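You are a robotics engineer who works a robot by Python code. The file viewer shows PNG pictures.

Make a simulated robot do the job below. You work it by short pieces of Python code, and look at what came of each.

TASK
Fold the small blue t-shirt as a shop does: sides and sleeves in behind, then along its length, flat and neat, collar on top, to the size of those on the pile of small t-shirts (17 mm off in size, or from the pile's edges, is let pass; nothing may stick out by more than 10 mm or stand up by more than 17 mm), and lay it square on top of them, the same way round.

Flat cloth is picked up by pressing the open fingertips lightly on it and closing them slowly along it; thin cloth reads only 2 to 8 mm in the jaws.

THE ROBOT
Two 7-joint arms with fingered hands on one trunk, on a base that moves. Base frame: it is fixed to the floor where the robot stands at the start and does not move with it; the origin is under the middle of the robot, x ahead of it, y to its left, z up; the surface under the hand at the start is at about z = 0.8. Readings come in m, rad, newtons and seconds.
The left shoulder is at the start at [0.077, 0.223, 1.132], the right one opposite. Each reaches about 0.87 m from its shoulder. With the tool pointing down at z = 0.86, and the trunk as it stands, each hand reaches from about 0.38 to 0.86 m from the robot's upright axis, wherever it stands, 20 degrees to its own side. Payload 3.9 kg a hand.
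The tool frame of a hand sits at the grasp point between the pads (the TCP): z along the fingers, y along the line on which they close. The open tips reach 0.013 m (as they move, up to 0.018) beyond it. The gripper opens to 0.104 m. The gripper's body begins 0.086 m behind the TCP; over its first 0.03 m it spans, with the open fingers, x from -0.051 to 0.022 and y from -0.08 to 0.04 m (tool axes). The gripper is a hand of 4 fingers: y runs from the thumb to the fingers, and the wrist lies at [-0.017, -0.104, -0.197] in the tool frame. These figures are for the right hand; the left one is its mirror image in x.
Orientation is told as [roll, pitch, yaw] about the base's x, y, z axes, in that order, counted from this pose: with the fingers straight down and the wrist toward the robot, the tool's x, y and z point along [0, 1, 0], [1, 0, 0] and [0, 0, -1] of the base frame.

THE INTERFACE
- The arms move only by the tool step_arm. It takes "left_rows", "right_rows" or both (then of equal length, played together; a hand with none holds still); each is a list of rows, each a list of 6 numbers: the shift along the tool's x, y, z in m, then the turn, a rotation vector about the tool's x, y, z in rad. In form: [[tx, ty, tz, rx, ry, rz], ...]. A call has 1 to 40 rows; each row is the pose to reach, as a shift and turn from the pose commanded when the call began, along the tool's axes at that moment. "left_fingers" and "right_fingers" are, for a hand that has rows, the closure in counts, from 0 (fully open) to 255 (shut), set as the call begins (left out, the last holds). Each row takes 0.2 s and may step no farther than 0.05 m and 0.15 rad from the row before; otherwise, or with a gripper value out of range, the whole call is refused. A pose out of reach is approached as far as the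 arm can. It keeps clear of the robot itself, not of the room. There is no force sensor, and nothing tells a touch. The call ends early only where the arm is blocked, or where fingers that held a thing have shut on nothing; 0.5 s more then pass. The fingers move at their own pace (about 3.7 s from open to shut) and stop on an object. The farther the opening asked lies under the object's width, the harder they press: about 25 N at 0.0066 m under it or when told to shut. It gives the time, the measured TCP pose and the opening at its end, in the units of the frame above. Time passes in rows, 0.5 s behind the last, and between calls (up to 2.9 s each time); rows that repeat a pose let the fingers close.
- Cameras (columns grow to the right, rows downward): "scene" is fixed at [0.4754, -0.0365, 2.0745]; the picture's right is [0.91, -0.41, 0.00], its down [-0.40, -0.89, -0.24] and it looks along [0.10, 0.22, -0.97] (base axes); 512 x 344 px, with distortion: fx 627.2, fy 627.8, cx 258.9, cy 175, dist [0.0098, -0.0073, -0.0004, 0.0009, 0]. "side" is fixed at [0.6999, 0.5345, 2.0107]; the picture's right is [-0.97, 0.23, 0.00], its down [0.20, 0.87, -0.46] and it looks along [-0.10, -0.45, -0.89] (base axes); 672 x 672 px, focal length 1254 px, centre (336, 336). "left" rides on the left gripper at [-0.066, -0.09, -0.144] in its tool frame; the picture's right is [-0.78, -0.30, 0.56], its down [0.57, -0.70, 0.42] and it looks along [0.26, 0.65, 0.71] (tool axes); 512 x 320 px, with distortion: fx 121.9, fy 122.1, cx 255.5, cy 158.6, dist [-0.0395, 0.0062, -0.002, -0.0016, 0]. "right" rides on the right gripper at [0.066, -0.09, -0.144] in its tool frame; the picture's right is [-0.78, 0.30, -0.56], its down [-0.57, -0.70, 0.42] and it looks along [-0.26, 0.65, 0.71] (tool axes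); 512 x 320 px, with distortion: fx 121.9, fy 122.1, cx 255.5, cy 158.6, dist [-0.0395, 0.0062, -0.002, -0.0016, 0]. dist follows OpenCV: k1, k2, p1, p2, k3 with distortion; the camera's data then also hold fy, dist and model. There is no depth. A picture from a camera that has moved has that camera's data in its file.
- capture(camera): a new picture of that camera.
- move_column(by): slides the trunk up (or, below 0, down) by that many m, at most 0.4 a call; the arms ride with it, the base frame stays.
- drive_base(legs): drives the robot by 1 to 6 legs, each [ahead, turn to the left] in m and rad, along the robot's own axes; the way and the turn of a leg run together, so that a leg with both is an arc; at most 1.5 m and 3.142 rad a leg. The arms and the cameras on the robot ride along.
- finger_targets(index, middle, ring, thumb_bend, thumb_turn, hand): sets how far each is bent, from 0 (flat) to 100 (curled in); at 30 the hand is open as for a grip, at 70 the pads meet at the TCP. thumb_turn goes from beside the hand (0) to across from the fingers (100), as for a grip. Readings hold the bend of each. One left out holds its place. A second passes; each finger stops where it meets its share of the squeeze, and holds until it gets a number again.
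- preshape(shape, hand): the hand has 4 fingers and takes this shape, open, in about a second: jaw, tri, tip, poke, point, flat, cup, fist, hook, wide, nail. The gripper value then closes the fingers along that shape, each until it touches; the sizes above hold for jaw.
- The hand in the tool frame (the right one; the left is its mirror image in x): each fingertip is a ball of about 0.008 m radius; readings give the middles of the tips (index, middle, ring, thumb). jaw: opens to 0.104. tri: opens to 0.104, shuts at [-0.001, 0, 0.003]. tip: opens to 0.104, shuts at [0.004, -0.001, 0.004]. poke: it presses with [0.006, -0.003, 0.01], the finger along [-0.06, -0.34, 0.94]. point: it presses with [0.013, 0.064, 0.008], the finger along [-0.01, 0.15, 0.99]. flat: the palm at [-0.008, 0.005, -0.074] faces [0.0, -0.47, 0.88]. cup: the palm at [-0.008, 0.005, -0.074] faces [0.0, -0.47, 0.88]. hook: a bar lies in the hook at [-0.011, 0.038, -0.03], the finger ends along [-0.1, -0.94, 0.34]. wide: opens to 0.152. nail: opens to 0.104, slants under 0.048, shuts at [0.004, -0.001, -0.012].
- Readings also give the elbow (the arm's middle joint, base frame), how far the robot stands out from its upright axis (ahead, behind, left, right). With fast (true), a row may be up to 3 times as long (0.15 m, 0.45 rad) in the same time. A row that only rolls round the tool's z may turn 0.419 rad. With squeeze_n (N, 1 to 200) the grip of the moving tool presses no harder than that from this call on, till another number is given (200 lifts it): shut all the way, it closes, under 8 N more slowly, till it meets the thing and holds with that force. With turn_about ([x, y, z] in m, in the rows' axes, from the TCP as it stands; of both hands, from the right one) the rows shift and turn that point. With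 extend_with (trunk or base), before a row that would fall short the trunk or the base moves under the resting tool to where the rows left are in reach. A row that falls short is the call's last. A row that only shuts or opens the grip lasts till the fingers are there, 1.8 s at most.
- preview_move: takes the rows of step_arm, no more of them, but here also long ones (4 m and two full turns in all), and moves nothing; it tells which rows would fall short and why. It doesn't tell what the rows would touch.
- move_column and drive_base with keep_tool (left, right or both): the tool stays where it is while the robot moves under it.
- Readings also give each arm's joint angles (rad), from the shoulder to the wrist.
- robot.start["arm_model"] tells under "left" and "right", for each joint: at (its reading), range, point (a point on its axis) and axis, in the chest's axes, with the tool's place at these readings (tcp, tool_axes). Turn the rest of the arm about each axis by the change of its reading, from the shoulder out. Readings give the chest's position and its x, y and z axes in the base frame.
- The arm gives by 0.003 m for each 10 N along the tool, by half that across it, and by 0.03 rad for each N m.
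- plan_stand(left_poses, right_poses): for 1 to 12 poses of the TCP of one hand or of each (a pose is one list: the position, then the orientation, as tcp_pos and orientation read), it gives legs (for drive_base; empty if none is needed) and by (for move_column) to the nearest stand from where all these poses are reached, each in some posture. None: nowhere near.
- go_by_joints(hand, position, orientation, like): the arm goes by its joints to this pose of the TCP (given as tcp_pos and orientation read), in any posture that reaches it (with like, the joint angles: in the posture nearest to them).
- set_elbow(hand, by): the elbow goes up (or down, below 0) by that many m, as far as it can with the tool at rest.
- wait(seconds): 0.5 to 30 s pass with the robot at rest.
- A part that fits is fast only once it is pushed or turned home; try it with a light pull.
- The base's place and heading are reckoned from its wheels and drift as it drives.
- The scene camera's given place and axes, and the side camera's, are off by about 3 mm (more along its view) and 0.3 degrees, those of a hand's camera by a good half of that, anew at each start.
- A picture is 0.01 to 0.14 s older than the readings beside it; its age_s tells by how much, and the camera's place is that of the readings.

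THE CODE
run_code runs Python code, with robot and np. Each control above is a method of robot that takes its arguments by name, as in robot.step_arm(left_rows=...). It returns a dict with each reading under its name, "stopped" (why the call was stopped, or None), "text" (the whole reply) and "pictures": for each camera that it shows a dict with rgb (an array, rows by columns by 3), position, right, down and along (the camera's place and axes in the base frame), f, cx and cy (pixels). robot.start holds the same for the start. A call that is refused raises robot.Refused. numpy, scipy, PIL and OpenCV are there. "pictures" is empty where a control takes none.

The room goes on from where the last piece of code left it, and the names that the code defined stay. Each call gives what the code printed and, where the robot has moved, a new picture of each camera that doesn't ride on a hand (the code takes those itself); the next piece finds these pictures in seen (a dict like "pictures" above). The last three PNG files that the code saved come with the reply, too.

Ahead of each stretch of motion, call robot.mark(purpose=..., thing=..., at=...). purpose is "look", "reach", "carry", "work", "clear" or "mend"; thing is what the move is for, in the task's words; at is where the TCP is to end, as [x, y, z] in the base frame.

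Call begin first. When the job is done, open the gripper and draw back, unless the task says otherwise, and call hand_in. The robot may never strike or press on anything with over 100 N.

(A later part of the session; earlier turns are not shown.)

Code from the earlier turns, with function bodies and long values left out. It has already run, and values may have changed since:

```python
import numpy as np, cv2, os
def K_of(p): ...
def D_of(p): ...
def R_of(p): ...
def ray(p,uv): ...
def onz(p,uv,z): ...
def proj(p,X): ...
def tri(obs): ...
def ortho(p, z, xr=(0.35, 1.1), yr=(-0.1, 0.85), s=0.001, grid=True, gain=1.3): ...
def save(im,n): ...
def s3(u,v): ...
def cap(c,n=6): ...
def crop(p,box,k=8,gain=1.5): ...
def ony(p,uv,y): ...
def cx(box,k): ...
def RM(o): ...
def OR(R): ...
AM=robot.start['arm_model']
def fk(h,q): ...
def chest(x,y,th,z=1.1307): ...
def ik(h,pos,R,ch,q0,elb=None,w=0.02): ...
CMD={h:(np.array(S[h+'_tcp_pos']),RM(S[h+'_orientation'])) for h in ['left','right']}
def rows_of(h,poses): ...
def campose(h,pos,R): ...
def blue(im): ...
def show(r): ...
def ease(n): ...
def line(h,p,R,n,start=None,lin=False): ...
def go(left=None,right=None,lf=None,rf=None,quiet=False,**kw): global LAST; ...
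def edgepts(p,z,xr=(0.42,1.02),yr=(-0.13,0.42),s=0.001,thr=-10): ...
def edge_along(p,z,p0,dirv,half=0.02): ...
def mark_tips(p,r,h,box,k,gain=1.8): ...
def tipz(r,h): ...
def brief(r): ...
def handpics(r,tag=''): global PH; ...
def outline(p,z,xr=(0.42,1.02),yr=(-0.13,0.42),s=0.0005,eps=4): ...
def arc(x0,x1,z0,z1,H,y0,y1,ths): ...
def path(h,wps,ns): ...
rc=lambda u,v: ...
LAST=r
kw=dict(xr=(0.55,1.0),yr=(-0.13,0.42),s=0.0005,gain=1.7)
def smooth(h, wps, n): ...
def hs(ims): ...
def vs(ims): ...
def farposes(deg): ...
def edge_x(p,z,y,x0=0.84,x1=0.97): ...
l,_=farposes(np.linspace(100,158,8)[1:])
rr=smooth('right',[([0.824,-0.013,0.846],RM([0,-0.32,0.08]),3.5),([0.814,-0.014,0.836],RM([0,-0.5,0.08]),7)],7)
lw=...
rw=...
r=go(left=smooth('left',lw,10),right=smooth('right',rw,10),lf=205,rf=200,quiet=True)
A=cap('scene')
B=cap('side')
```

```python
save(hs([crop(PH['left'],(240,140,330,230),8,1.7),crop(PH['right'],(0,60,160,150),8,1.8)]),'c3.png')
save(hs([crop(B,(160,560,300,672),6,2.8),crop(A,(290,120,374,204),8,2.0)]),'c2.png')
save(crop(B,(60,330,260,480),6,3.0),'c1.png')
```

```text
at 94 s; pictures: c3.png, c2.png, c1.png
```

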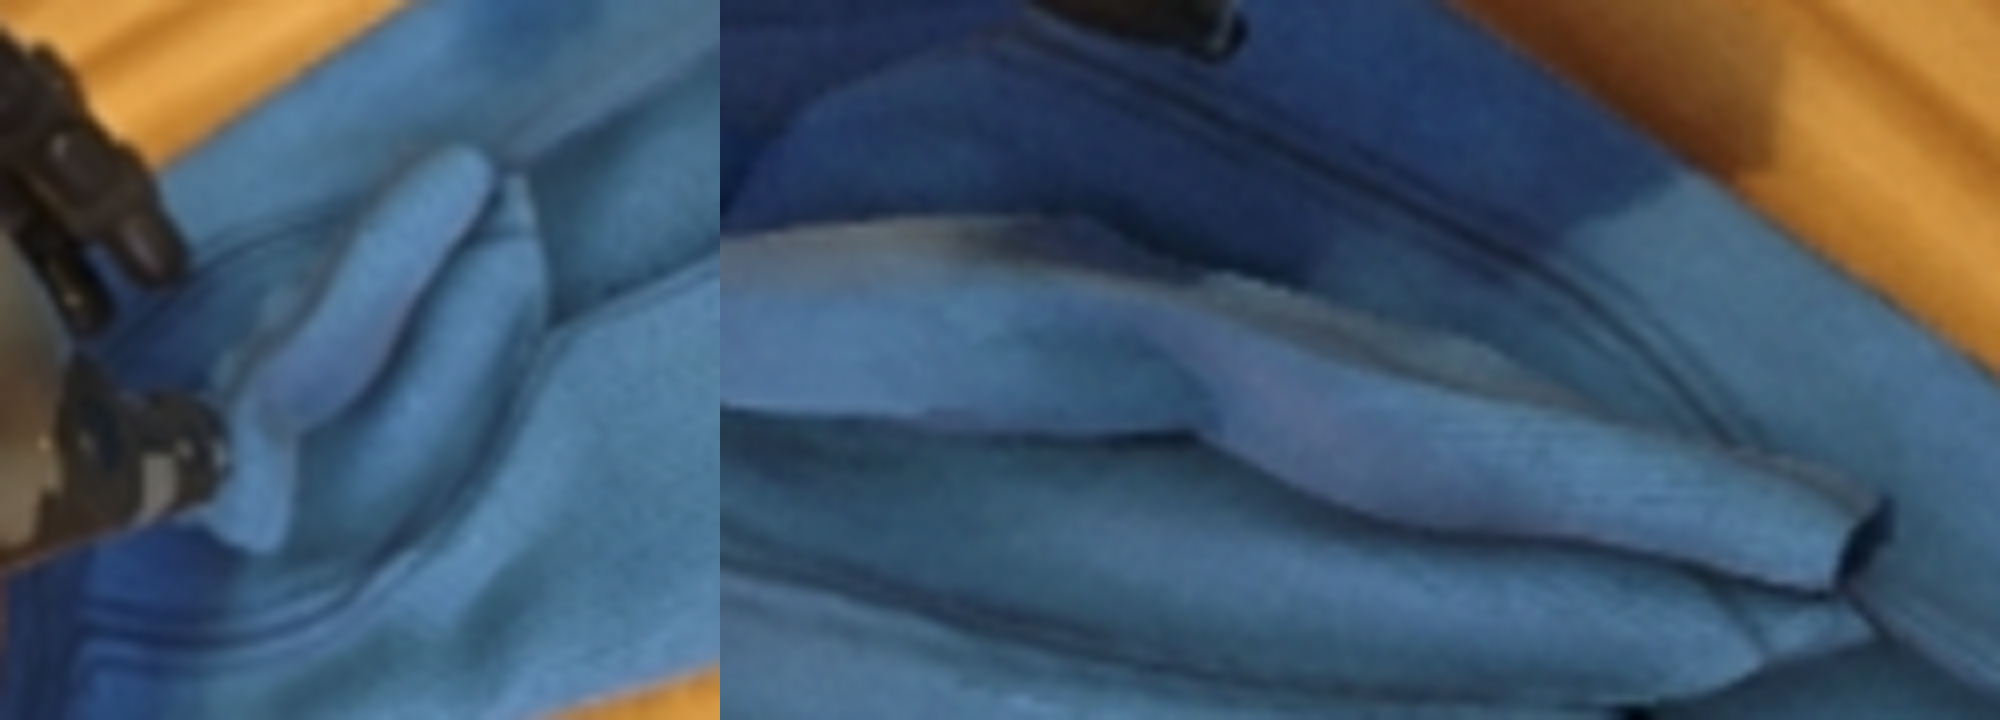

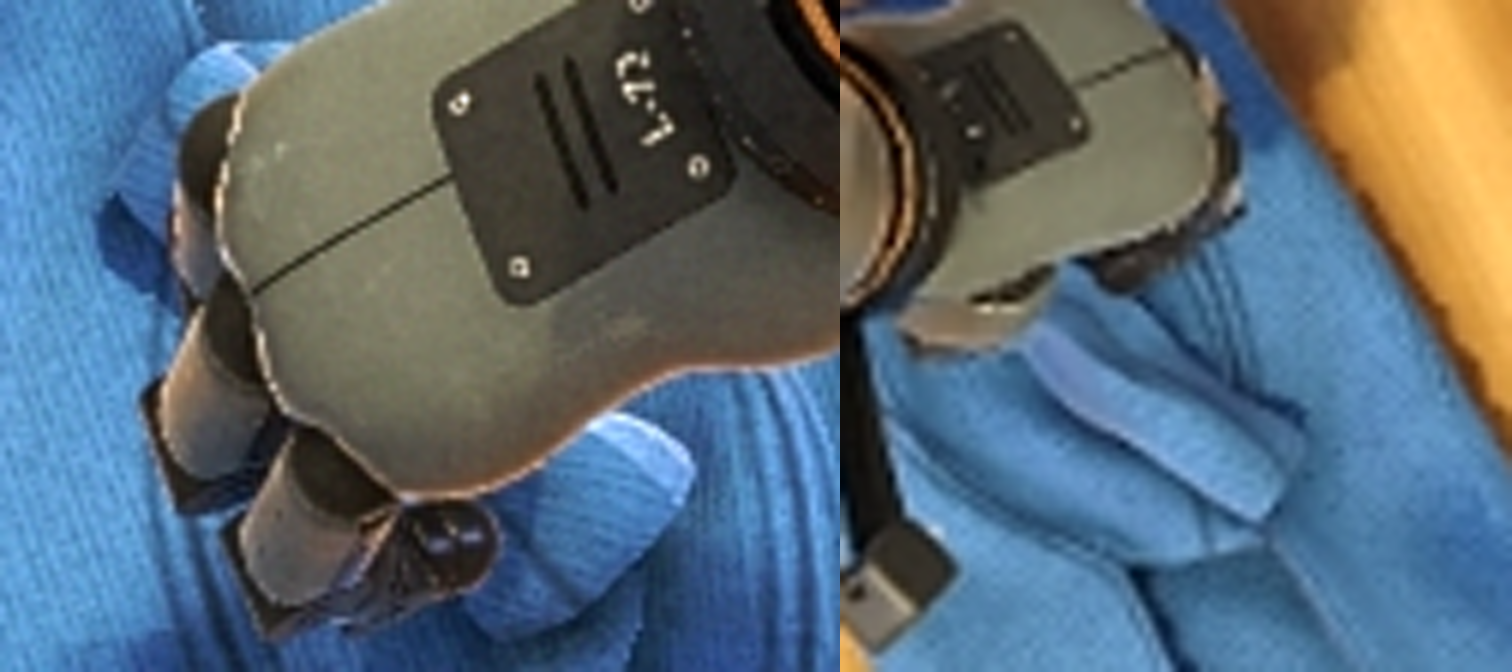

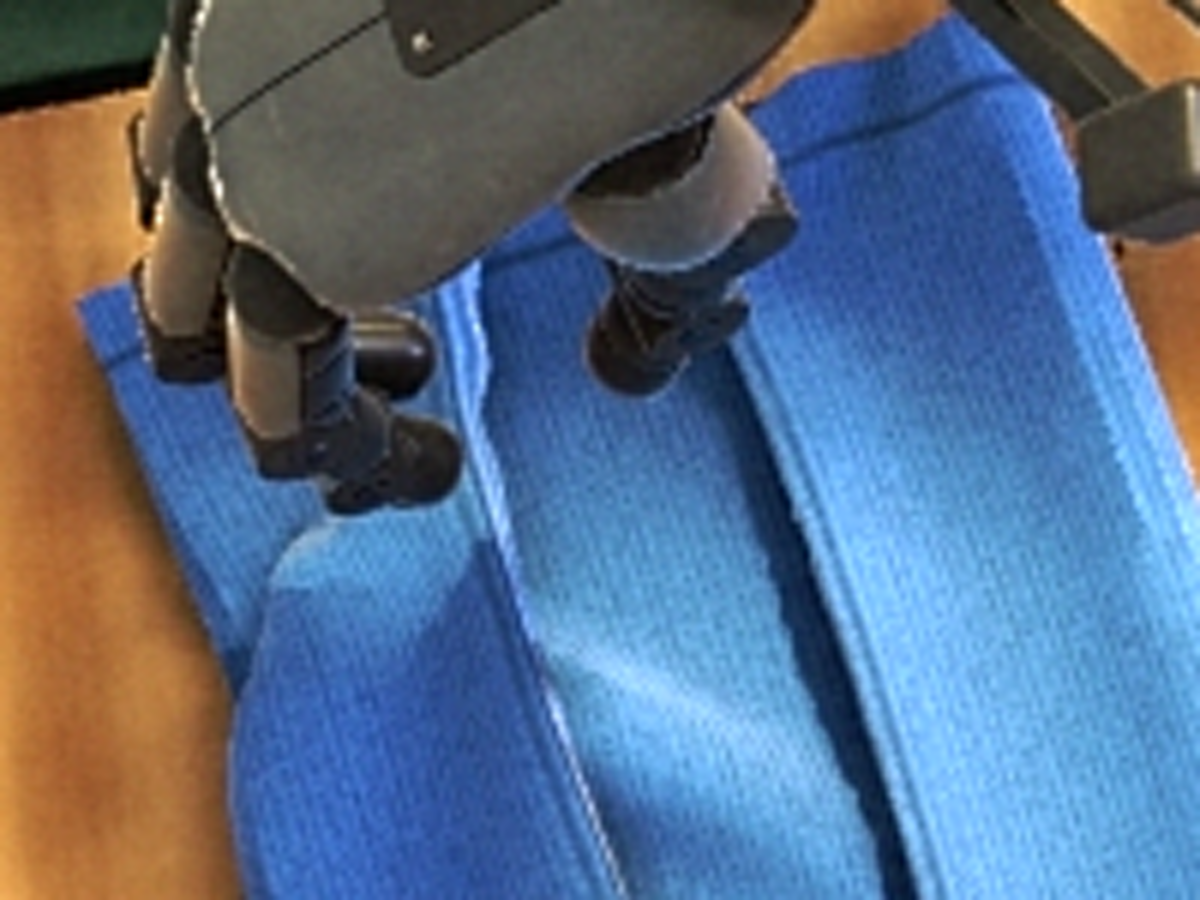

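```python
robot.mark(purpose='work',thing='small blue t-shirt, patting the cuff and the far flap flat',at=[0.731,0.21,0.813])
Lc=RM([0,-0.015,-0.75]); Rc=RM([0,-0.02,0.08])
r=go(left=smooth('left',[([0.731,0.21,0.865],Lc,7),([0.731,0.21,0.83],Lc,10),([0.731,0.21,0.8135],Lc,13)],13),
     right=smooth('right',[([0.803,0.003,0.86],Rc,7),([0.803,0.003,0.83],Rc,10),([0.803,0.003,0.8115],Rc,13)],13),lf=150,rf=225,quiet=True); brief(r)
handpics(r,'0')
r=go(left=line('left',[0.731,0.21,0.86],Lc,4),right=line('right',[0.803,0.003,0.86],Rc,4),quiet=True); brief(r)
handpics(r,'1'); A=cap('scene'); B=cap('side')
save(vs([crop(PH['left'],(150,100,512,320),3,1.8),crop(PH['right'],(0,60,362,320),3,1.8)]),'c3.png')
```

```text
l cmd [0.731  0.21   0.8135] err [ 0.1 -0.3  2.8] ori [0.002, -0.015, -0.75] op 0.0428 tips y,z [[29.6, 28.7, 29.5, -30.2], [3.2, 3.6, 1.8, 3.3]]
r cmd [0.803  0.003  0.8115] err [ 0.3 -0.8  3. ] ori [-0.003, -0.024, 0.084] op 0.0115 tips y,z [[14.8, 13.7, 15.4, -14.7], [3.5, 3.0, -0.5, 2.9]]
l cmd [0.731 0.21  0.86 ] err [0.4 0.3 0.4] ori [0.0, -0.015, -0.749] op 0.0432 tips y,z [[29.6, 28.7, 29.5, -30.2], [3.2, 3.6, 1.8, 3.3]]
r cmd [0.803 0.003 0.86 ] err [-0.1 -0.7  0.6] ori [-0.003, -0.021, 0.086] op 0.0112 tips y,z [[14.8, 15.2, 15.4, -14.7], [3.5, 4.3, -0.5, 2.9]]
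at 98 s; pictures: scene, side, h0.png, h1.png, c3.png
```

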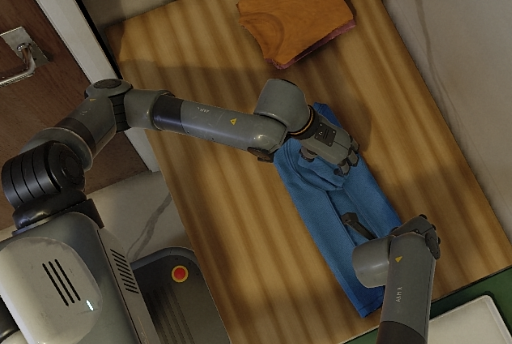

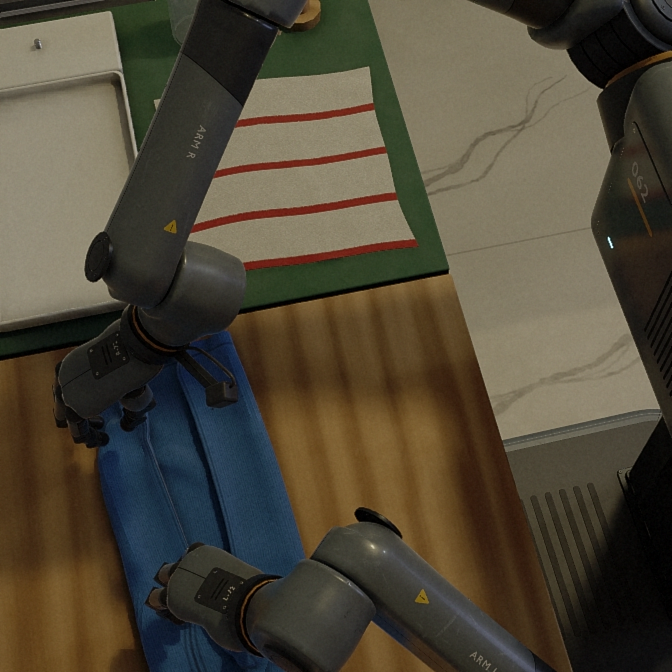

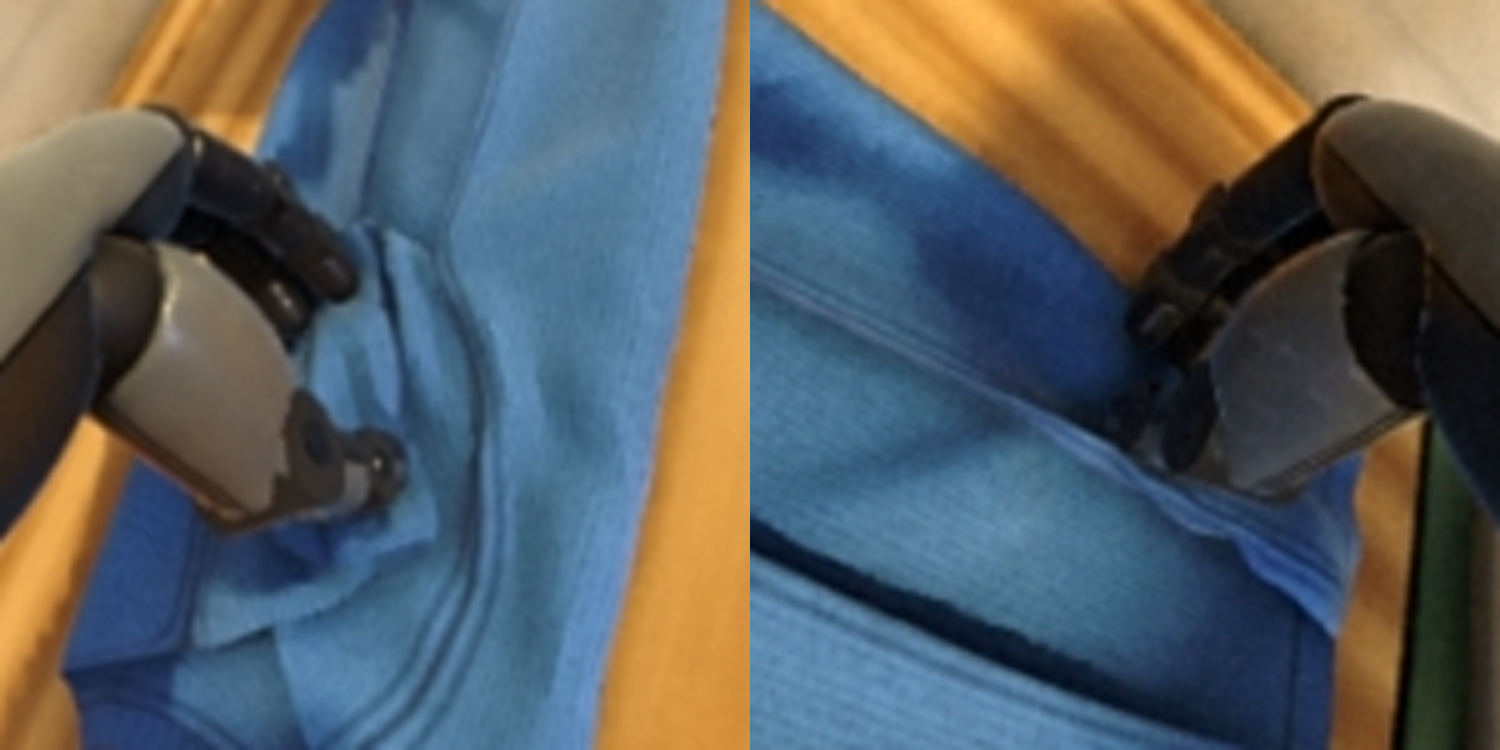

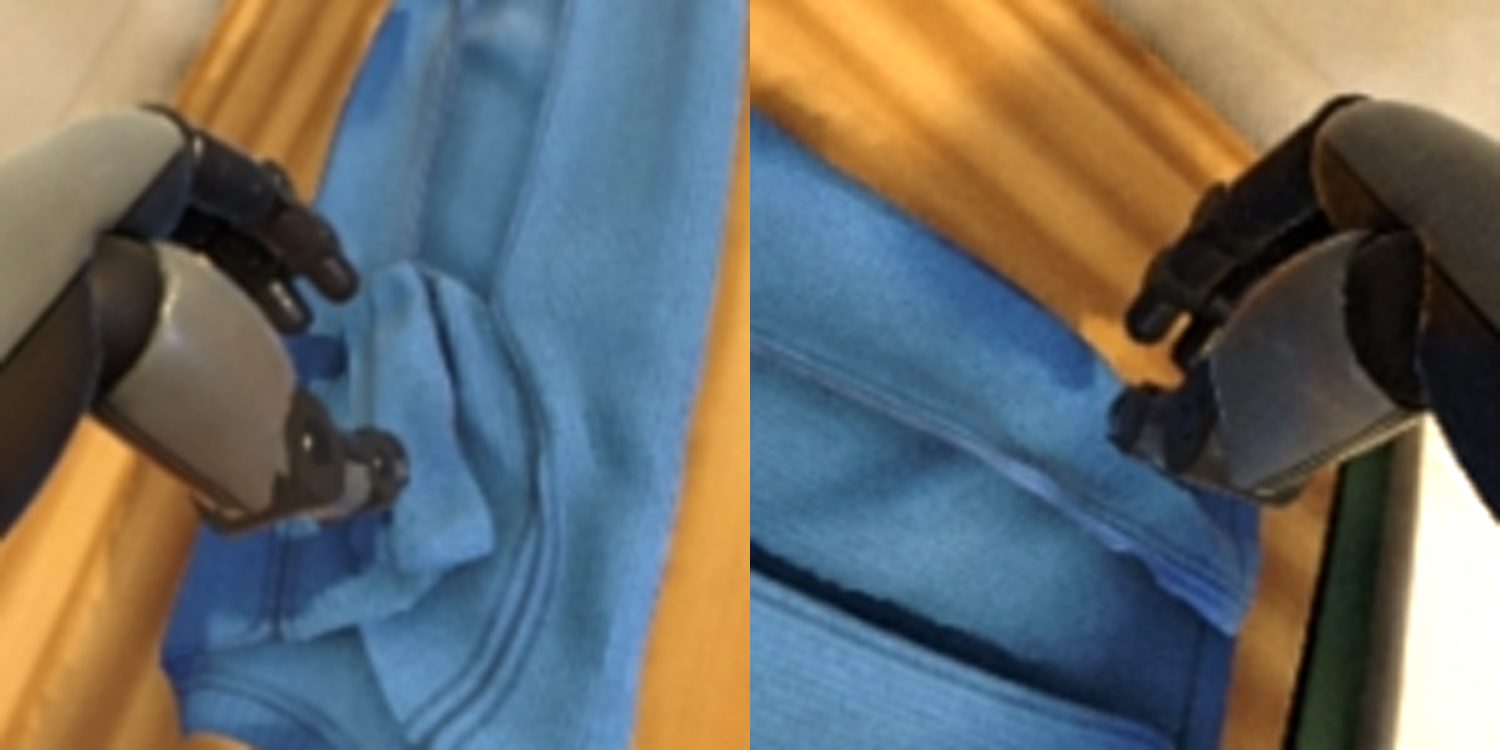

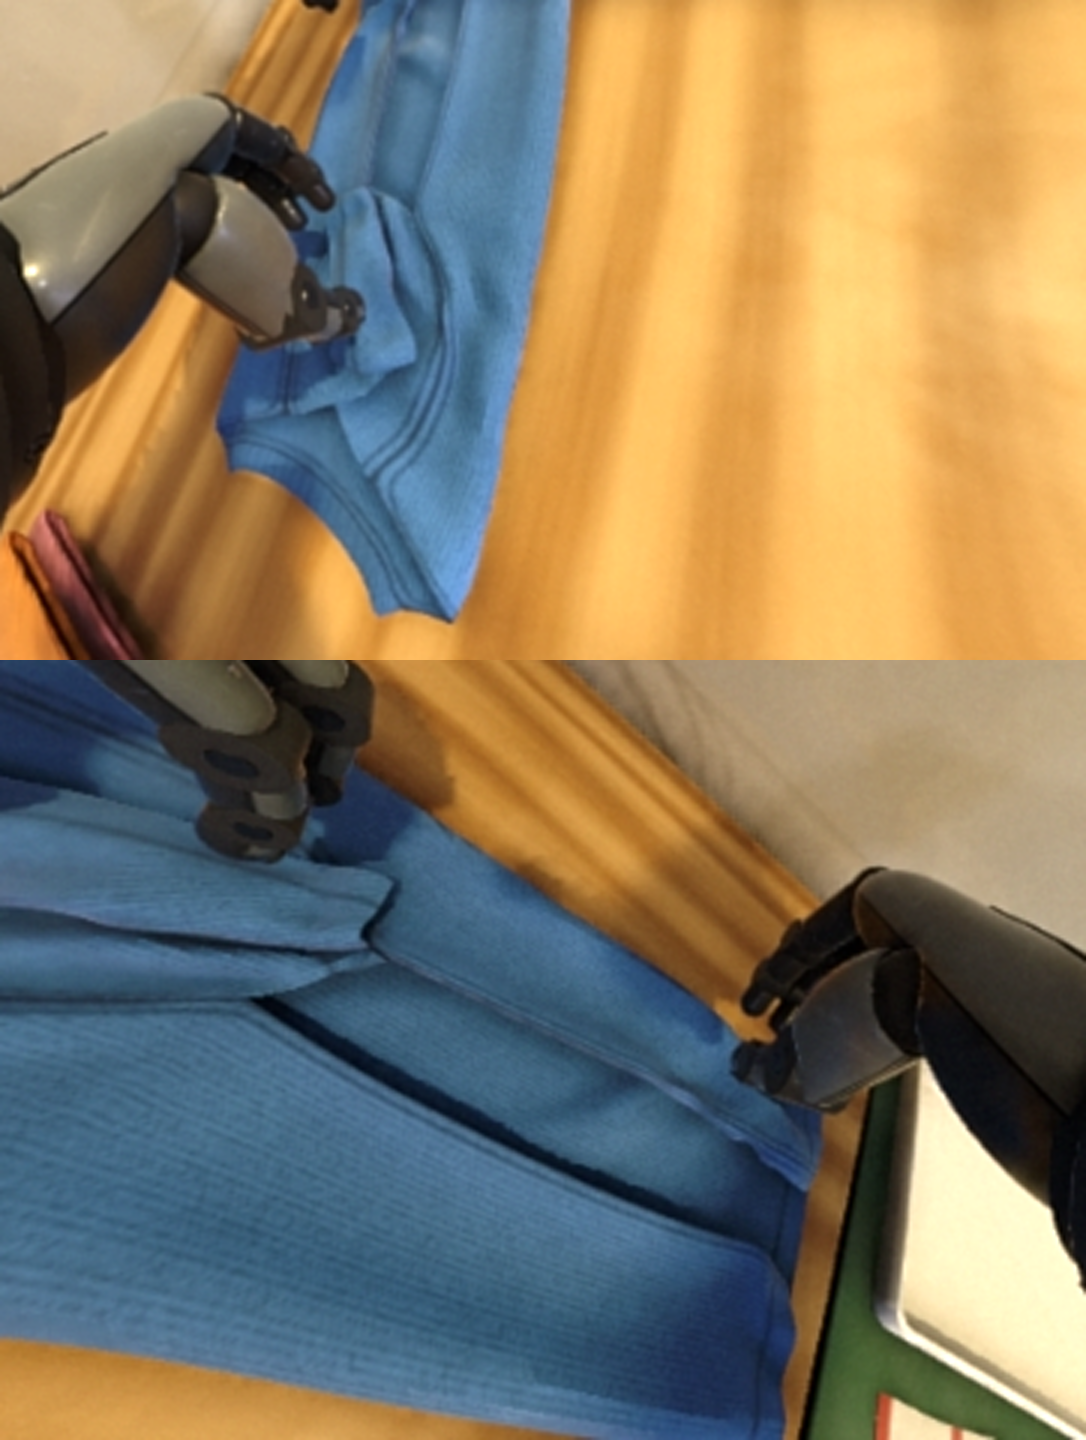

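```python
print(LAST['text'])
CH=(np.array(LAST['chest position']),np.array(LAST['chest axes']).T)
def ikscan(h,pos,ori,n=40,ch=None,show_n=8):
    ch=ch or CH; rg=np.array(AM[h]['range']); rng=np.random.default_rng(0); out=[]
    for i in range(n):
        q0=rng.uniform(rg[:,0]*0.8,rg[:,1]*0.8)
        q,e,er,pts=ik(h,pos,RM(ori),ch,q0)
        if e<0.002 and er<0.01:
            out.append((min((q-rg[:,0]).min(),(rg[:,1]-q).min()),q,pts[3]))
    out.sort(key=lambda a:-a[0]); print(h,pos,ori,len(out))
    for m,q,el in out[:show_n]: print('   margin %.2f'%m,np.round(q,2),'elbow',np.round(el,2))
    return out
o=ikscan('right',[0.69,-0.075,0.812],[0,0,1.65]); o=ikscan('right',[0.66,0.31,0.83],[0,0,1.65])
o=ikscan('left',[0.825,-0.055,0.812],[0,0,-1.49]); o=ikscan('left',[0.79,0.32,0.83],[0,0,-1.49])
o=ikscan('left',[0.74,0.145,0.812],[0,0,1.65]); o=ikscan('left',[0.90,0.57,0.85],[0,0,0.17])
save(ortho(A,0.803,**kw),'c1.png'); save(ortho(PH['left'],0.80,**kw),'c2.png')
```

```text
time: 98.2
left_tcp_pos: [0.7314, 0.2103, 0.8604]
left_orientation: [0.0, -0.015, -0.749]
left_opening: 0.0432
left_shape: jaw
left_bend: [54.0, 54.0, 53.0, 53.0, 100.0]
left_fingertips: [[-0.0088, 0.0296, 0.0032], [0.0105, 0.0287, 0.0036], [0.0324, 0.0295, 0.0018], [-0.0004, -0.0302, 0.0033]]
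left_joint angles: [0.354, 0.67, -0.4, 2.101, 0.822, -1.354, 0.051]
left_elbow: [0.385, 0.4638, 0.9251]
right_tcp_pos: [0.8029, 0.0023, 0.8606]
right_orientation: [-0.003, -0.021, 0.086]
right_opening: 0.0112
right_shape: jaw
right_bend: [65.0, 64.0, 65.0, 66.0, 100.0]
right_fingertips: [[0.0088, 0.0148, 0.0035], [-0.0114, 0.0152, 0.0043], [-0.0308, 0.0154, -0.0005], [-0.0002, -0.0147, 0.0029]]
right_joint angles: [1.983, 0.796, -2.196, 1.604, -1.819, 0.578, -1.777]
right_elbow: [0.5291, -0.2199, 1.2801]
left joints allow a turn about the tool's z of: [3.316, -1.571]
right joints allow a turn about the tool's z of: [2.443, -0.175]
trunk travel left (down, up): [-0.585, 0.355]
robot x, y, heading: [0.1853, 0.0768, 0.004]
stands out: [0.67, 0.24, 0.46, 0.37]
chest position: [0.1886, 0.078, 1.1321]
chest axes: [[1.0, 0.0036, 0.0001], [-0.0036, 1.0, -0.0002], [-0.0001, 0.0002, 1.0]]
right [0.69, -0.075, 0.812] [0, 0, 1.65] 26
   margin 0.92 [ 1.17  1.24 -1.58  1.59 -0.81  0.87  1.64] elbow [ 0.46 -0.37  1.13]
   margin 0.90 [ 1.23  1.24 -1.66  1.6  -0.75  0.84  1.61] elbow [ 0.46 -0.37  1.15]
   margin 0.84 [ 1.28  1.24 -1.72  1.61 -0.71  0.82  1.59] elbow [ 0.46 -0.36  1.15]
   margin 0.61 [ 0.62  1.06 -0.71  1.91  1.7  -1.21 -0.92] elbow [ 0.42 -0.37  1.03]
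   margin 0.60 [ 0.79  1.17 -0.92  1.91  1.83 -1.07 -0.95] elbow [ 0.43 -0.38  1.07]
   margin 0.53 [ 0.46  0.78 -0.4   1.51 -1.64  1.48  1.87] elbow [ 0.41 -0.33  0.96]
   margin 0.52 [ 0.46  0.77 -0.39  1.51 -1.65  1.48  1.87] elbow [ 0.41 -0.32  0.96]
   margin 0.52 [ 0.46  0.76 -0.38  1.51 -1.66  1.49  1.87] elbow [ 0.41 -0.32  0.96]
right [0.66, 0.31, 0.83] [0, 0, 1.65] 23
   margin 0.68 [ 1.4   0.27 -1.42  1.48  1.56 -0.78 -0.24] elbow [ 0.56 -0.12  1.09]
   margin 0.66 [ 1.32  0.26 -1.34  1.47  1.48 -0.85 -0.25] elbow [ 0.56 -0.12  1.07]
   margin 0.65 [ 1.64  0.24 -1.85  1.14 -0.65  0.57  2.19] elbow [ 0.57 -0.09  1.15]
   margin 0.61 [ 1.2   0.21 -1.21  1.47  1.35 -0.97 -0.27] elbow [ 0.55 -0.12  1.04]
   margin 0.61 [ 1.19  0.21 -1.21  1.47  1.34 -0.97 -0.28] elbow [ 0.55 -0.12  1.04]
   margin 0.57 [ 1.11  0.17 -1.12  1.46  1.25 -1.06 -0.3 ] elbow [ 0.54 -0.11  1.01]
   margin 0.53 [ 1.77  0.22 -2.04  1.2  -0.29  0.48  2.  ] elbow [ 0.56 -0.08  1.18]
   margin 0.46 [ 0.96  0.05 -0.95  1.44  1.08 -1.22 -0.38] elbow [ 0.51 -0.09  0.98]
left [0.825, -0.055, 0.812] [0, 0, -1.49] 29
   margin 0.59 [ 1.31  0.19 -1.17  0.87  1.7  -0.97 -0.75] elbow [0.56 0.26 1.07]
   margin 0.56 [ 1.25  0.15 -1.03  0.87  1.55 -1.04 -0.74] elbow [0.55 0.26 1.05]
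   margin 0.46 [ 1.15  0.06 -0.76  0.85  1.28 -1.16 -0.77] elbow [0.54 0.24 1.03]
   margin 0.43 [ 1.43  0.15 -1.75  0.46 -0.57  0.91  1.86] elbow [0.56 0.24 1.08]
   margin 0.42 [ 1.42  0.14 -1.72  0.45 -0.61  0.92  1.86] elbow [0.56 0.24 1.08]
   margin 0.39 [ 1.11 -0.01 -0.6   0.83  1.11 -1.22 -0.81] elbow [0.53 0.23 1.02]
   margin 0.38 [ 1.37  0.13 -1.52  0.41 -0.83  0.96  1.89] elbow [0.55 0.24 1.07]
   margin 0.35 [ 1.09 -0.05 -0.51  0.81  1.02 -1.25 -0.83] elbow [0.52 0.22 1.01]
left [0.79, 0.32, 0.83] [0, 0, -1.49] 31
   margin 0.94 [ 1.23  1.13 -1.62  1.13 -0.61  1.05  1.49] elbow [0.48 0.5  1.13]
   margin 0.93 [ 1.18  1.13 -1.53  1.12 -0.68  1.08  1.52] elbow [0.48 0.51 1.12]
   margin 0.93 [ 1.18  1.13 -1.53  1.12 -0.68  1.08  1.52] elbow [0.48 0.51 1.12]
   margin 0.77 [ 0.92  1.04 -1.03  1.07 -1.05  1.24  1.64] elbow [0.47 0.5  1.07]
   margin 0.72 [ 0.82  1.02 -0.74  1.44  1.83 -1.28 -1.09] elbow [0.46 0.51 1.06]
   margin 0.57 [ 0.7   0.87 -0.49  1.44  1.63 -1.43 -1.07] elbow [0.45 0.49 1.01]
   margin 0.49 [ 0.7   0.77 -0.38  1.03 -1.61  1.51  1.7 ] elbow [0.46 0.47 1.  ]
   margin 0.47 [ 0.69  0.75 -0.34  1.03 -1.65  1.53  1.7 ] elbow [0.46 0.47 0.99]
left [0.74, 0.145, 0.812] [0, 0, 1.65] 12
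   margin 0.31 [ 1.62  0.42 -1.81  1.11 -1.57  1.69 -0.52] elbow [0.57 0.3  1.16]
   margin 0.10 [ 1.38  0.44 -1.42  1.13 -1.96  1.91 -0.56] elbow [0.56 0.32 1.1 ]
   margin 0.05 [ 1.84  0.36 -2.06  1.51  1.86 -1.48  2.95] elbow [0.56 0.27 1.22]
   margin 0.04 [ 1.35  0.47 -1.49  1.51  1.31 -1.94  2.96] elbow [0.56 0.34 1.09]
   margin 0.03 [ 1.3   0.43 -1.29  1.14 -2.09  1.98 -0.59] elbow [0.56 0.33 1.08]
   margin 0.03 [ 1.31  0.47 -1.45  1.51  1.26 -1.98  2.95] elbow [0.56 0.34 1.08]
   margin 0.03 [ 1.4   0.48 -1.55  1.52  1.37 -1.9   2.97] elbow [0.56 0.33 1.11]
   margin 0.03 [ 1.31  0.47 -1.45  1.51  1.26 -1.98  2.95] elbow [0.56 0.34 1.08]
left [0.9, 0.57, 0.85] [0, 0, 0.17] 32
   margin 1.13 [ 1.14  1.24 -1.41  1.17  1.41 -0.65  0.5 ] elbow [0.45 0.53 1.13]
   margin 1.11 [ 0.92  1.17 -1.01  1.15  1.22 -0.79  0.44] elbow [0.45 0.53 1.09]
   margin 1.07 [ 0.76  1.02 -0.61  1.12  1.01 -0.94  0.33] elbow [0.45 0.51 1.05]
   margin 1.06 [ 0.76  1.02 -0.6   1.11  1.   -0.95  0.33] elbow [0.45 0.51 1.05]
   margin 1.04 [ 0.74  0.98 -0.54  1.11  0.96 -0.97  0.31] elbow [0.45 0.51 1.04]
   margin 0.98 [ 0.71  0.92 -0.41  1.09  0.87 -1.02  0.26] elbow [0.45 0.5  1.02]
   margin 0.97 [ 0.71  0.9  -0.39  1.09  0.86 -1.03  0.25] elbow [0.45 0.5  1.02]
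   margin 0.82 [ 0.72  0.59  0.1   1.02  0.46 -1.19 -0.  ] elbow [0.48 0.44 0.98]
at 98 s; pictures: c1.png, c2.png
```

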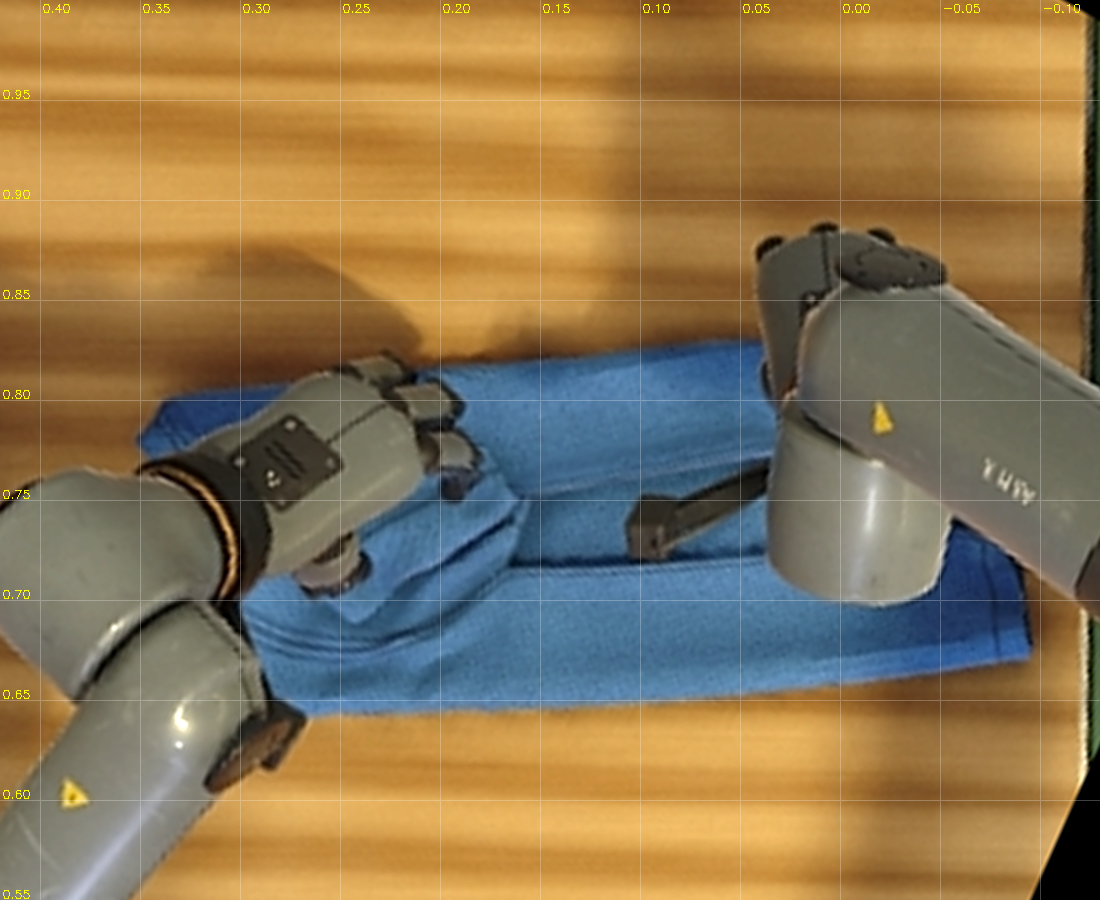

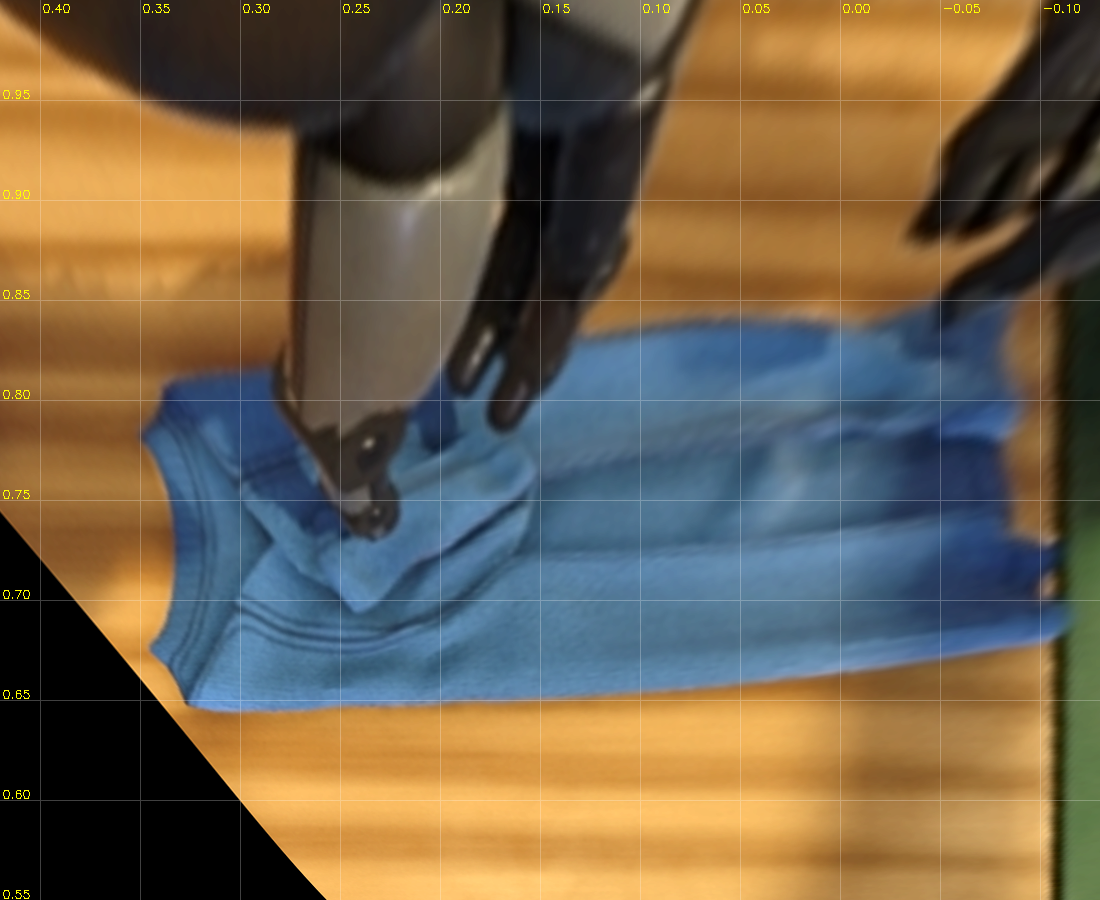

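```python
def fkw(h,q,ch=None):
    c,C=ch or CH; p,Q,pts=fk(h,q); return C@p+c,C@Q,pts@C.T+c
def handpts(h,p,R):
    sx=1 if h=='right' else -1
    loc=np.array([[0,0,0.012],[0.066*sx,-0.09,-0.144],[-0.051*sx,0.05,-0.04],[0.025*sx,0.05,-0.04],[0,-0.06,-0.01],[-0.017*sx,-0.104,-0.197]])
    return p+loc@R.T
qc=np.array(LAST['right_joint angles'])
q1,e,er,pts=ik('right',[0.77,-0.06,0.92],RM([0,0,0.08]),CH,qc); print(q1,pts[3])
for like in ([1.17,1.24,-1.58,1.59,-0.81,0.87,1.64],[0.79,1.17,-0.92,1.91,1.83,-1.07,-0.95],[1.7,1.1,-2.2,1.7,-0.3,0.6,1.3],[1.7,1.1,-2.2,1.9,2.7,-0.6,-1.7]):
    q2,e,er,pts=ik('right',[0.69,-0.075,0.89],RM([0,0,1.65]),CH,np.array(like)); print('target',np.round(q2,2),round(e,4),'elbow',pts[3])
    for s in np.linspace(0,1,7):
        p,R,pts=fkw('right',q1+(q2-q1)*s); hp=handpts('right',p,R)
        print('    ',np.round(p,3),'minz %.3f'%hp[:,2].min(),'ori',np.round(OR(R),2),'elbow',np.round(pts[3],2))
    q=q2
    for pos,ori in [([0.69,-0.075,0.812],[0,0,1.65]),([0.685,0.0,0.94],[0,0,1.65]),([0.675,0.12,0.98],[0,0.1,1.65]),([0.665,0.25,0.92],[0,0.2,1.65]),([0.66,0.31,0.83],[0,0.3,1.65]),([0.66,0.37,0.83],[0,-0.1,1.65])]:
        q,e,er,pts=ik('right',pos,RM(ori),CH,q); print('      arc',np.round(q,2),round(e,4),np.round(pts[3],2))
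```

```text
[ 2.1209  1.0977 -2.2511  1.808  -1.7089  0.6055 -1.9966] [ 0.4734 -0.2881  1.3124]
target [ 1.29  1.33 -1.54  1.67 -0.8   0.98  1.75] 0.0 elbow [ 0.4471 -0.3765  1.1698]
     [ 0.77 -0.06  0.92] minz 0.908 ori [-0.   -0.    0.08] elbow [ 0.47 -0.29  1.31]
     [ 0.765 -0.027  0.913] minz 0.903 ori [ 0.42  0.29 -0.53] elbow [ 0.48 -0.3   1.29]
     [ 0.771 -0.018  0.912] minz 0.886 ori [ 0.51  0.73 -1.19] elbow [ 0.48 -0.32  1.26]
     [ 0.774 -0.032  0.904] minz 0.884 ori [ 0.    0.99 -2.31] elbow [ 0.48 -0.33  1.23]
     [ 0.759 -0.055  0.891] minz 0.875 ori [-0.49  0.72  2.88] elbow [ 0.47 -0.35  1.21]
     [ 0.727 -0.072  0.882] minz 0.871 ori [-0.4   0.29  2.24] elbow [ 0.46 -0.36  1.19]
     [ 0.69  -0.075  0.89 ] minz 0.878 ori [-0.   -0.    1.65] elbow [ 0.45 -0.38  1.17]
      arc [ 1.17  1.24 -1.57  1.59 -0.81  0.87  1.64] 0.0 [ 0.46 -0.37  1.13]
      arc [ 1.43  1.22 -1.53  1.71 -0.83  0.96  1.98] 0.0 [ 0.48 -0.35  1.19]
      arc [ 1.68  0.9  -1.58  1.59 -0.91  0.96  2.31] 0.0 [ 0.53 -0.26  1.22]
      arc [ 1.75  0.41 -1.67  1.25 -0.95  0.91  2.47] 0.0 [ 0.57 -0.12  1.2 ]
      arc [ 1.68  0.04 -1.77  0.86 -0.96  0.93  2.44] 0.0 [ 0.55 -0.03  1.15]
      arc [ 1.46  0.08 -1.59  0.89 -0.91  0.67  2.21] 0.0 [ 0.55 -0.06  1.09]
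target [ 0.87  1.25 -0.83  1.98  1.94 -1.16 -0.87] 0.0 elbow [ 0.431  -0.3855  1.1046]
     [ 0.77 -0.06  0.92] minz 0.908 ori [-0.   -0.    0.08] elbow [ 0.47 -0.29  1.31]
     [0.732 0.109 0.986] minz 0.957 ori [ 0.85  0.37 -0.1 ] elbow [ 0.49 -0.3   1.27]
     [0.786 0.15  1.108] minz 1.033 ori [ 1.72  0.87 -0.04] elbow [ 0.49 -0.32  1.23]
     [0.881 0.068 1.145] minz 1.082 ori [-2.96  1.18  0.86] elbow [ 0.49 -0.34  1.2 ]
     [ 0.915 -0.042  1.058] minz 1.006 ori [-1.51  0.83  1.64] elbow [ 0.48 -0.35  1.16]
     [ 0.839 -0.091  0.936] minz 0.927 ori [-0.71  0.37  1.71] elbow [ 0.46 -0.37  1.13]
     [ 0.69  -0.075  0.89 ] minz 0.878 ori [-0.   -0.    1.65] elbow [ 0.43 -0.39  1.1 ]
      arc [ 0.79  1.17 -0.92  1.91  1.83 -1.07 -0.95] 0.0 [ 0.43 -0.38  1.07]
      arc [ 1.02  1.13 -0.86  2.02  1.88 -1.18 -0.63] 0.0 [ 0.47 -0.36  1.11]
      arc [ 1.29  0.81 -0.99  1.93  1.72 -1.25 -0.31] 0.0 [ 0.54 -0.27  1.13]
      arc [ 1.42  0.38 -1.19  1.61  1.53 -1.2  -0.17] 0.0 [ 0.57 -0.14  1.12]
      arc [ 1.43  0.06 -1.34  1.25  1.46 -1.14 -0.21] 0.0 [ 0.55 -0.06  1.09]
      arc [ 1.27  0.07 -1.25  1.27  1.44 -0.83 -0.33] 0.0 [ 0.54 -0.07  1.05]
target [ 1.84  1.27 -2.28  1.74 -0.33  0.79  1.43] 0.0 elbow [ 0.4607 -0.3428  1.2531]
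     [ 0.77 -0.06  0.92] minz 0.908 ori [-0.   -0.    0.08] elbow [ 0.47 -0.29  1.31]
     [ 0.758 -0.042  0.913] minz 0.903 ori [ 0.38  0.29 -0.54] elbow [ 0.47 -0.3   1.3 ]
     [ 0.76  -0.04   0.912] minz 0.890 ori [ 0.44  0.7  -1.23] elbow [ 0.47 -0.31  1.29]
     [ 0.761 -0.054  0.905] minz 0.888 ori [ 0.    0.93 -2.29] elbow [ 0.47 -0.32  1.28]
     [ 0.747 -0.073  0.892] minz 0.880 ori [-0.43  0.7   2.94] elbow [ 0.47 -0.33  1.27]
     [ 0.719 -0.082  0.884] minz 0.873 ori [-0.37  0.29  2.27] elbow [ 0.46 -0.33  1.26]
     [ 0.69  -0.075  0.89 ] minz 0.878 ori [-0.   -0.    1.65] elbow [ 0.46 -0.34  1.25]
      arc [ 1.65  1.18 -2.24  1.67 -0.28  0.68  1.31] 0.0 [ 0.48 -0.34  1.21]
      arc [ 1.98  1.16 -2.24  1.79 -0.31  0.75  1.62] 0.0 [ 0.48 -0.31  1.28]
      arc [ 2.15  0.83 -2.21  1.69 -0.25  0.71  1.91] 0.0 [ 0.51 -0.22  1.32]
      arc [ 2.13  0.33 -2.19  1.37 -0.17  0.66  2.08] 0.0 [ 0.53 -0.08  1.29]
      arc [ 2.   -0.05 -2.29  1.   -0.13  0.71  2.14] 0.0 [0.53 0.01 1.21]
      arc [ 1.72  0.07 -2.02  1.03 -0.13  0.47  1.87] 0.0 [ 0.55 -0.04  1.15]
target [ 2.02  1.19 -2.2   1.87  2.77 -0.74 -1.4 ] 0.0 elbow [ 0.4666 -0.3147  1.2905]
     [ 0.77 -0.06  0.92] minz 0.908 ori [-0.   -0.    0.08] elbow [ 0.47 -0.29  1.31]
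     [0.745 0.061 0.979] minz 0.959 ori [ 0.69  0.38 -0.22] elbow [ 0.47 -0.29  1.31]
     [0.812 0.094 1.076] minz 1.013 ori [ 1.3   0.88 -0.41] elbow [ 0.47 -0.3   1.31]
     [0.903 0.02  1.106] minz 1.047 ori [ 2.27  1.43 -0.13] elbow [ 0.47 -0.3   1.3 ]
     [ 0.923 -0.09   1.034] minz 0.986 ori [-1.18  1.09  2.04] elbow [ 0.47 -0.31  1.3 ]
     [ 0.834 -0.134  0.926] minz 0.917 ori [-0.59  0.52  1.92] elbow [ 0.47 -0.31  1.29]
     [ 0.69  -0.075  0.89 ] minz 0.878 ori [-0.   -0.    1.65] elbow [ 0.47 -0.31  1.29]
      arc [ 1.82  1.1  -2.17  1.79  2.76 -0.63 -1.5 ] 0.0 [ 0.5  -0.31  1.25]
      arc [ 2.15  1.08 -2.15  1.9   2.81 -0.7  -1.23] 0.0 [ 0.47 -0.28  1.32]
      arc [ 2.3   0.75 -2.07  1.8   2.83 -0.66 -0.92] 0.0 [ 0.49 -0.18  1.36]
      arc [ 2.25  0.26 -2.02  1.47  2.79 -0.62 -0.71] 0.0 [ 0.51 -0.05  1.32]
      arc [ 2.1  -0.1  -2.06  1.11  2.7  -0.67 -0.61] 0.0 [0.5  0.03 1.23]
      arc [ 1.89  0.01 -1.88  1.14  2.71 -0.42 -0.82] 0.0 [ 0.54 -0.01  1.2 ]
at 98 s; pictures: none, as the robot has not moved
```

```python
robot.mark(purpose='reach',thing='small blue t-shirt, hem corners',at=[0.69,-0.075,0.81])
r=go(left=line('left',[0.765,0.21,0.885],RM([0,0,-1.1]),4),right=line('right',[0.77,-0.06,0.92],RM([0,0,0.08]),4),lf=140,rf=140,quiet=True); brief(r)
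try:
    r=robot.go_by_joints(hand='right',position=[0.69,-0.075,0.885],orientation=[0,-0.05,1.65],like=[1.29,1.33,-1.54,1.67,-0.8,0.98,1.75]); LAST=r
    print(r['text'])
    CMD['right']=(np.array([0.69,-0.075,0.885]),RM([0,-0.05,1.65])); show(r)
except robot.Refused as e: print('refused',e)
```

```text
l cmd [0.765 0.21  0.885] err [ 0.5 -0.5  0.4] ori [0.002, 0.0, -1.099] op 0.0461 tips y,z [[31.1, 30.7, 31.1, -31.9], [4.2, 3.8, 0.8, 2.3]]
r cmd [ 0.77 -0.06  0.92] err [-0.1 -1.3 -0.1] ori [-0.002, -0.003, 0.084] op 0.0446 tips y,z [[31.6, 31.6, 31.3, -31.5], [4.0, 4.0, 0.3, 2.6]]
time: 103.8
left_tcp_pos: [0.7656, 0.2098, 0.8853]
left_orientation: [0.002, 0.0, -1.098]
left_opening: 0.0461
left_shape: jaw
left_bend: [52.0, 52.0, 52.0, 53.0, 100.0]
left_fingertips: [[-0.0099, 0.0311, 0.0042], [0.011, 0.0307, 0.0038], [0.0319, 0.0311, 0.0008], [0.0003, -0.0319, 0.0023]]
left_joint angles: [0.567, 0.684, -0.372, 1.881, 1.164, -1.429, -0.335]
left_elbow: [0.4381, 0.4581, 0.956]
right_tcp_pos: [0.6907, -0.0744, 0.8857]
right_orientation: [-0.002, -0.053, 1.649]
right_opening: 0.0446
right_shape: jaw
right_bend: [52.0, 52.0, 52.0, 53.0, 100.0]
right_fingertips: [[0.0101, 0.0316, 0.004], [-0.0102, 0.032, 0.0032], [-0.0327, 0.0313, 0.0003], [-0.0005, -0.0315, 0.0026]]
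right_joint angles: [1.248, 1.342, -1.515, 1.667, -0.744, 0.97, 1.689]
right_elbow: [0.443, -0.3799, 1.161]
trunk travel left (down, up): [-0.585, 0.355]
robot x, y, heading: [0.1854, 0.0768, 0.004]
stands out: [0.64, 0.24, 0.46, 0.53]
chest position: [0.1891, 0.078, 1.1288]
chest axes: [[1.0, 0.0036, -0.0004], [-0.0036, 1.0, 0.0], [0.0004, 0.0, 1.0]]
left tcp [0.7656 0.2098 0.8853] err mm [ 0.6 -0.2  0.3] ori [0.002, 0.0, -1.098] open 0.0461 bend [52.0, 52.0, 52.0, 53.0, 100.0] elbow [0.4381, 0.4581, 0.956]
right tcp [ 0.6907 -0.0744  0.8857] err mm [0.7 0.6 0.7] ori [-0.002, -0.053, 1.649] open 0.0446 bend [52.0, 52.0, 52.0, 53.0, 100.0] elbow [0.443, -0.3799, 1.161]
stopped None t 103.8 chest [0.1891, 0.078, 1.1288] out [0.64, 0.24, 0.46, 0.53]
at 104 s; pictures: scene, side
```

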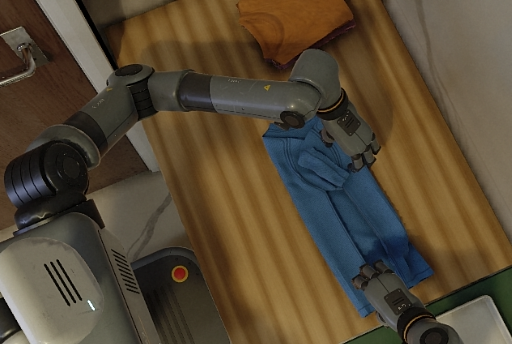

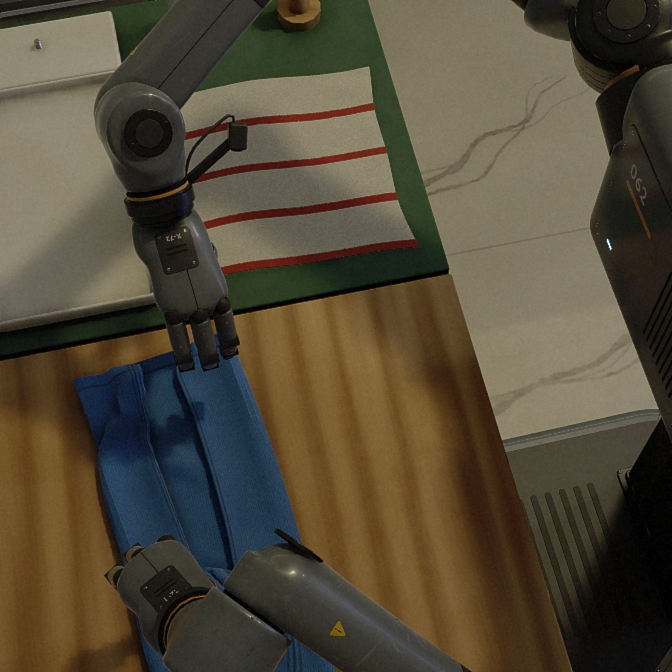

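```python
Lh=RM([0,0.04,-1.49]); Rh=RM([0,-0.07,1.65])
r=go(left=smooth('left',[([0.80,0.06,0.885],RM([0,0.02,-1.4]),5),([0.814,-0.048,0.86],Lh,10),([0.815,-0.051,0.842],Lh,12)],12),right=smooth('right',[([0.689,-0.074,0.842],Rh,12)],12),quiet=True); brief(r); show(r)
handpics(r); A=cap('scene'); B=cap('side')
k2=dict(xr=(0.62,0.9),yr=(-0.13,0.1),s=0.0003)
save(hs([ortho(PH['left'],0.799,gain=1.8,**k2),ortho(PH['right'],0.80,gain=1.8,**k2)]),'c2.png')
save(ortho(A,0.803,**kw),'c1.png')
```

```text
l cmd [ 0.815 -0.051  0.842] err [ 1.  -0.3 -0.2] ori [0.0, 0.044, -1.489] op 0.0464 tips y,z [[31.1, 30.7, 31.1, -31.9], [4.2, 3.8, 0.8, 2.3]]
r cmd [ 0.689 -0.074  0.842] err [ 0.3 -0.2 -0.1] ori [-0.003, -0.07, 1.651] op 0.0446 tips y,z [[31.6, 32.0, 31.3, -31.5], [4.0, 3.2, 0.3, 2.6]]
left tcp [ 0.816  -0.0513  0.8418] err mm [ 1.  -0.3 -0.2] ori [0.0, 0.044, -1.489] open 0.0464 bend [52.0, 52.0, 52.0, 53.0, 100.0] elbow [0.5421, 0.2571, 1.0311]
right tcp [ 0.6893 -0.0742  0.8419] err mm [ 0.3 -0.2 -0.1] ori [-0.003, -0.07, 1.651] open 0.0446 bend [52.0, 52.0, 52.0, 53.0, 100.0] elbow [0.448, -0.3769, 1.141]
stopped None t 106.6 chest [0.1892, 0.0779, 1.1314] out [0.68, 0.24, 0.29, 0.53]
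at 107 s; pictures: scene, side, h.png, c2.png, c1.png
```

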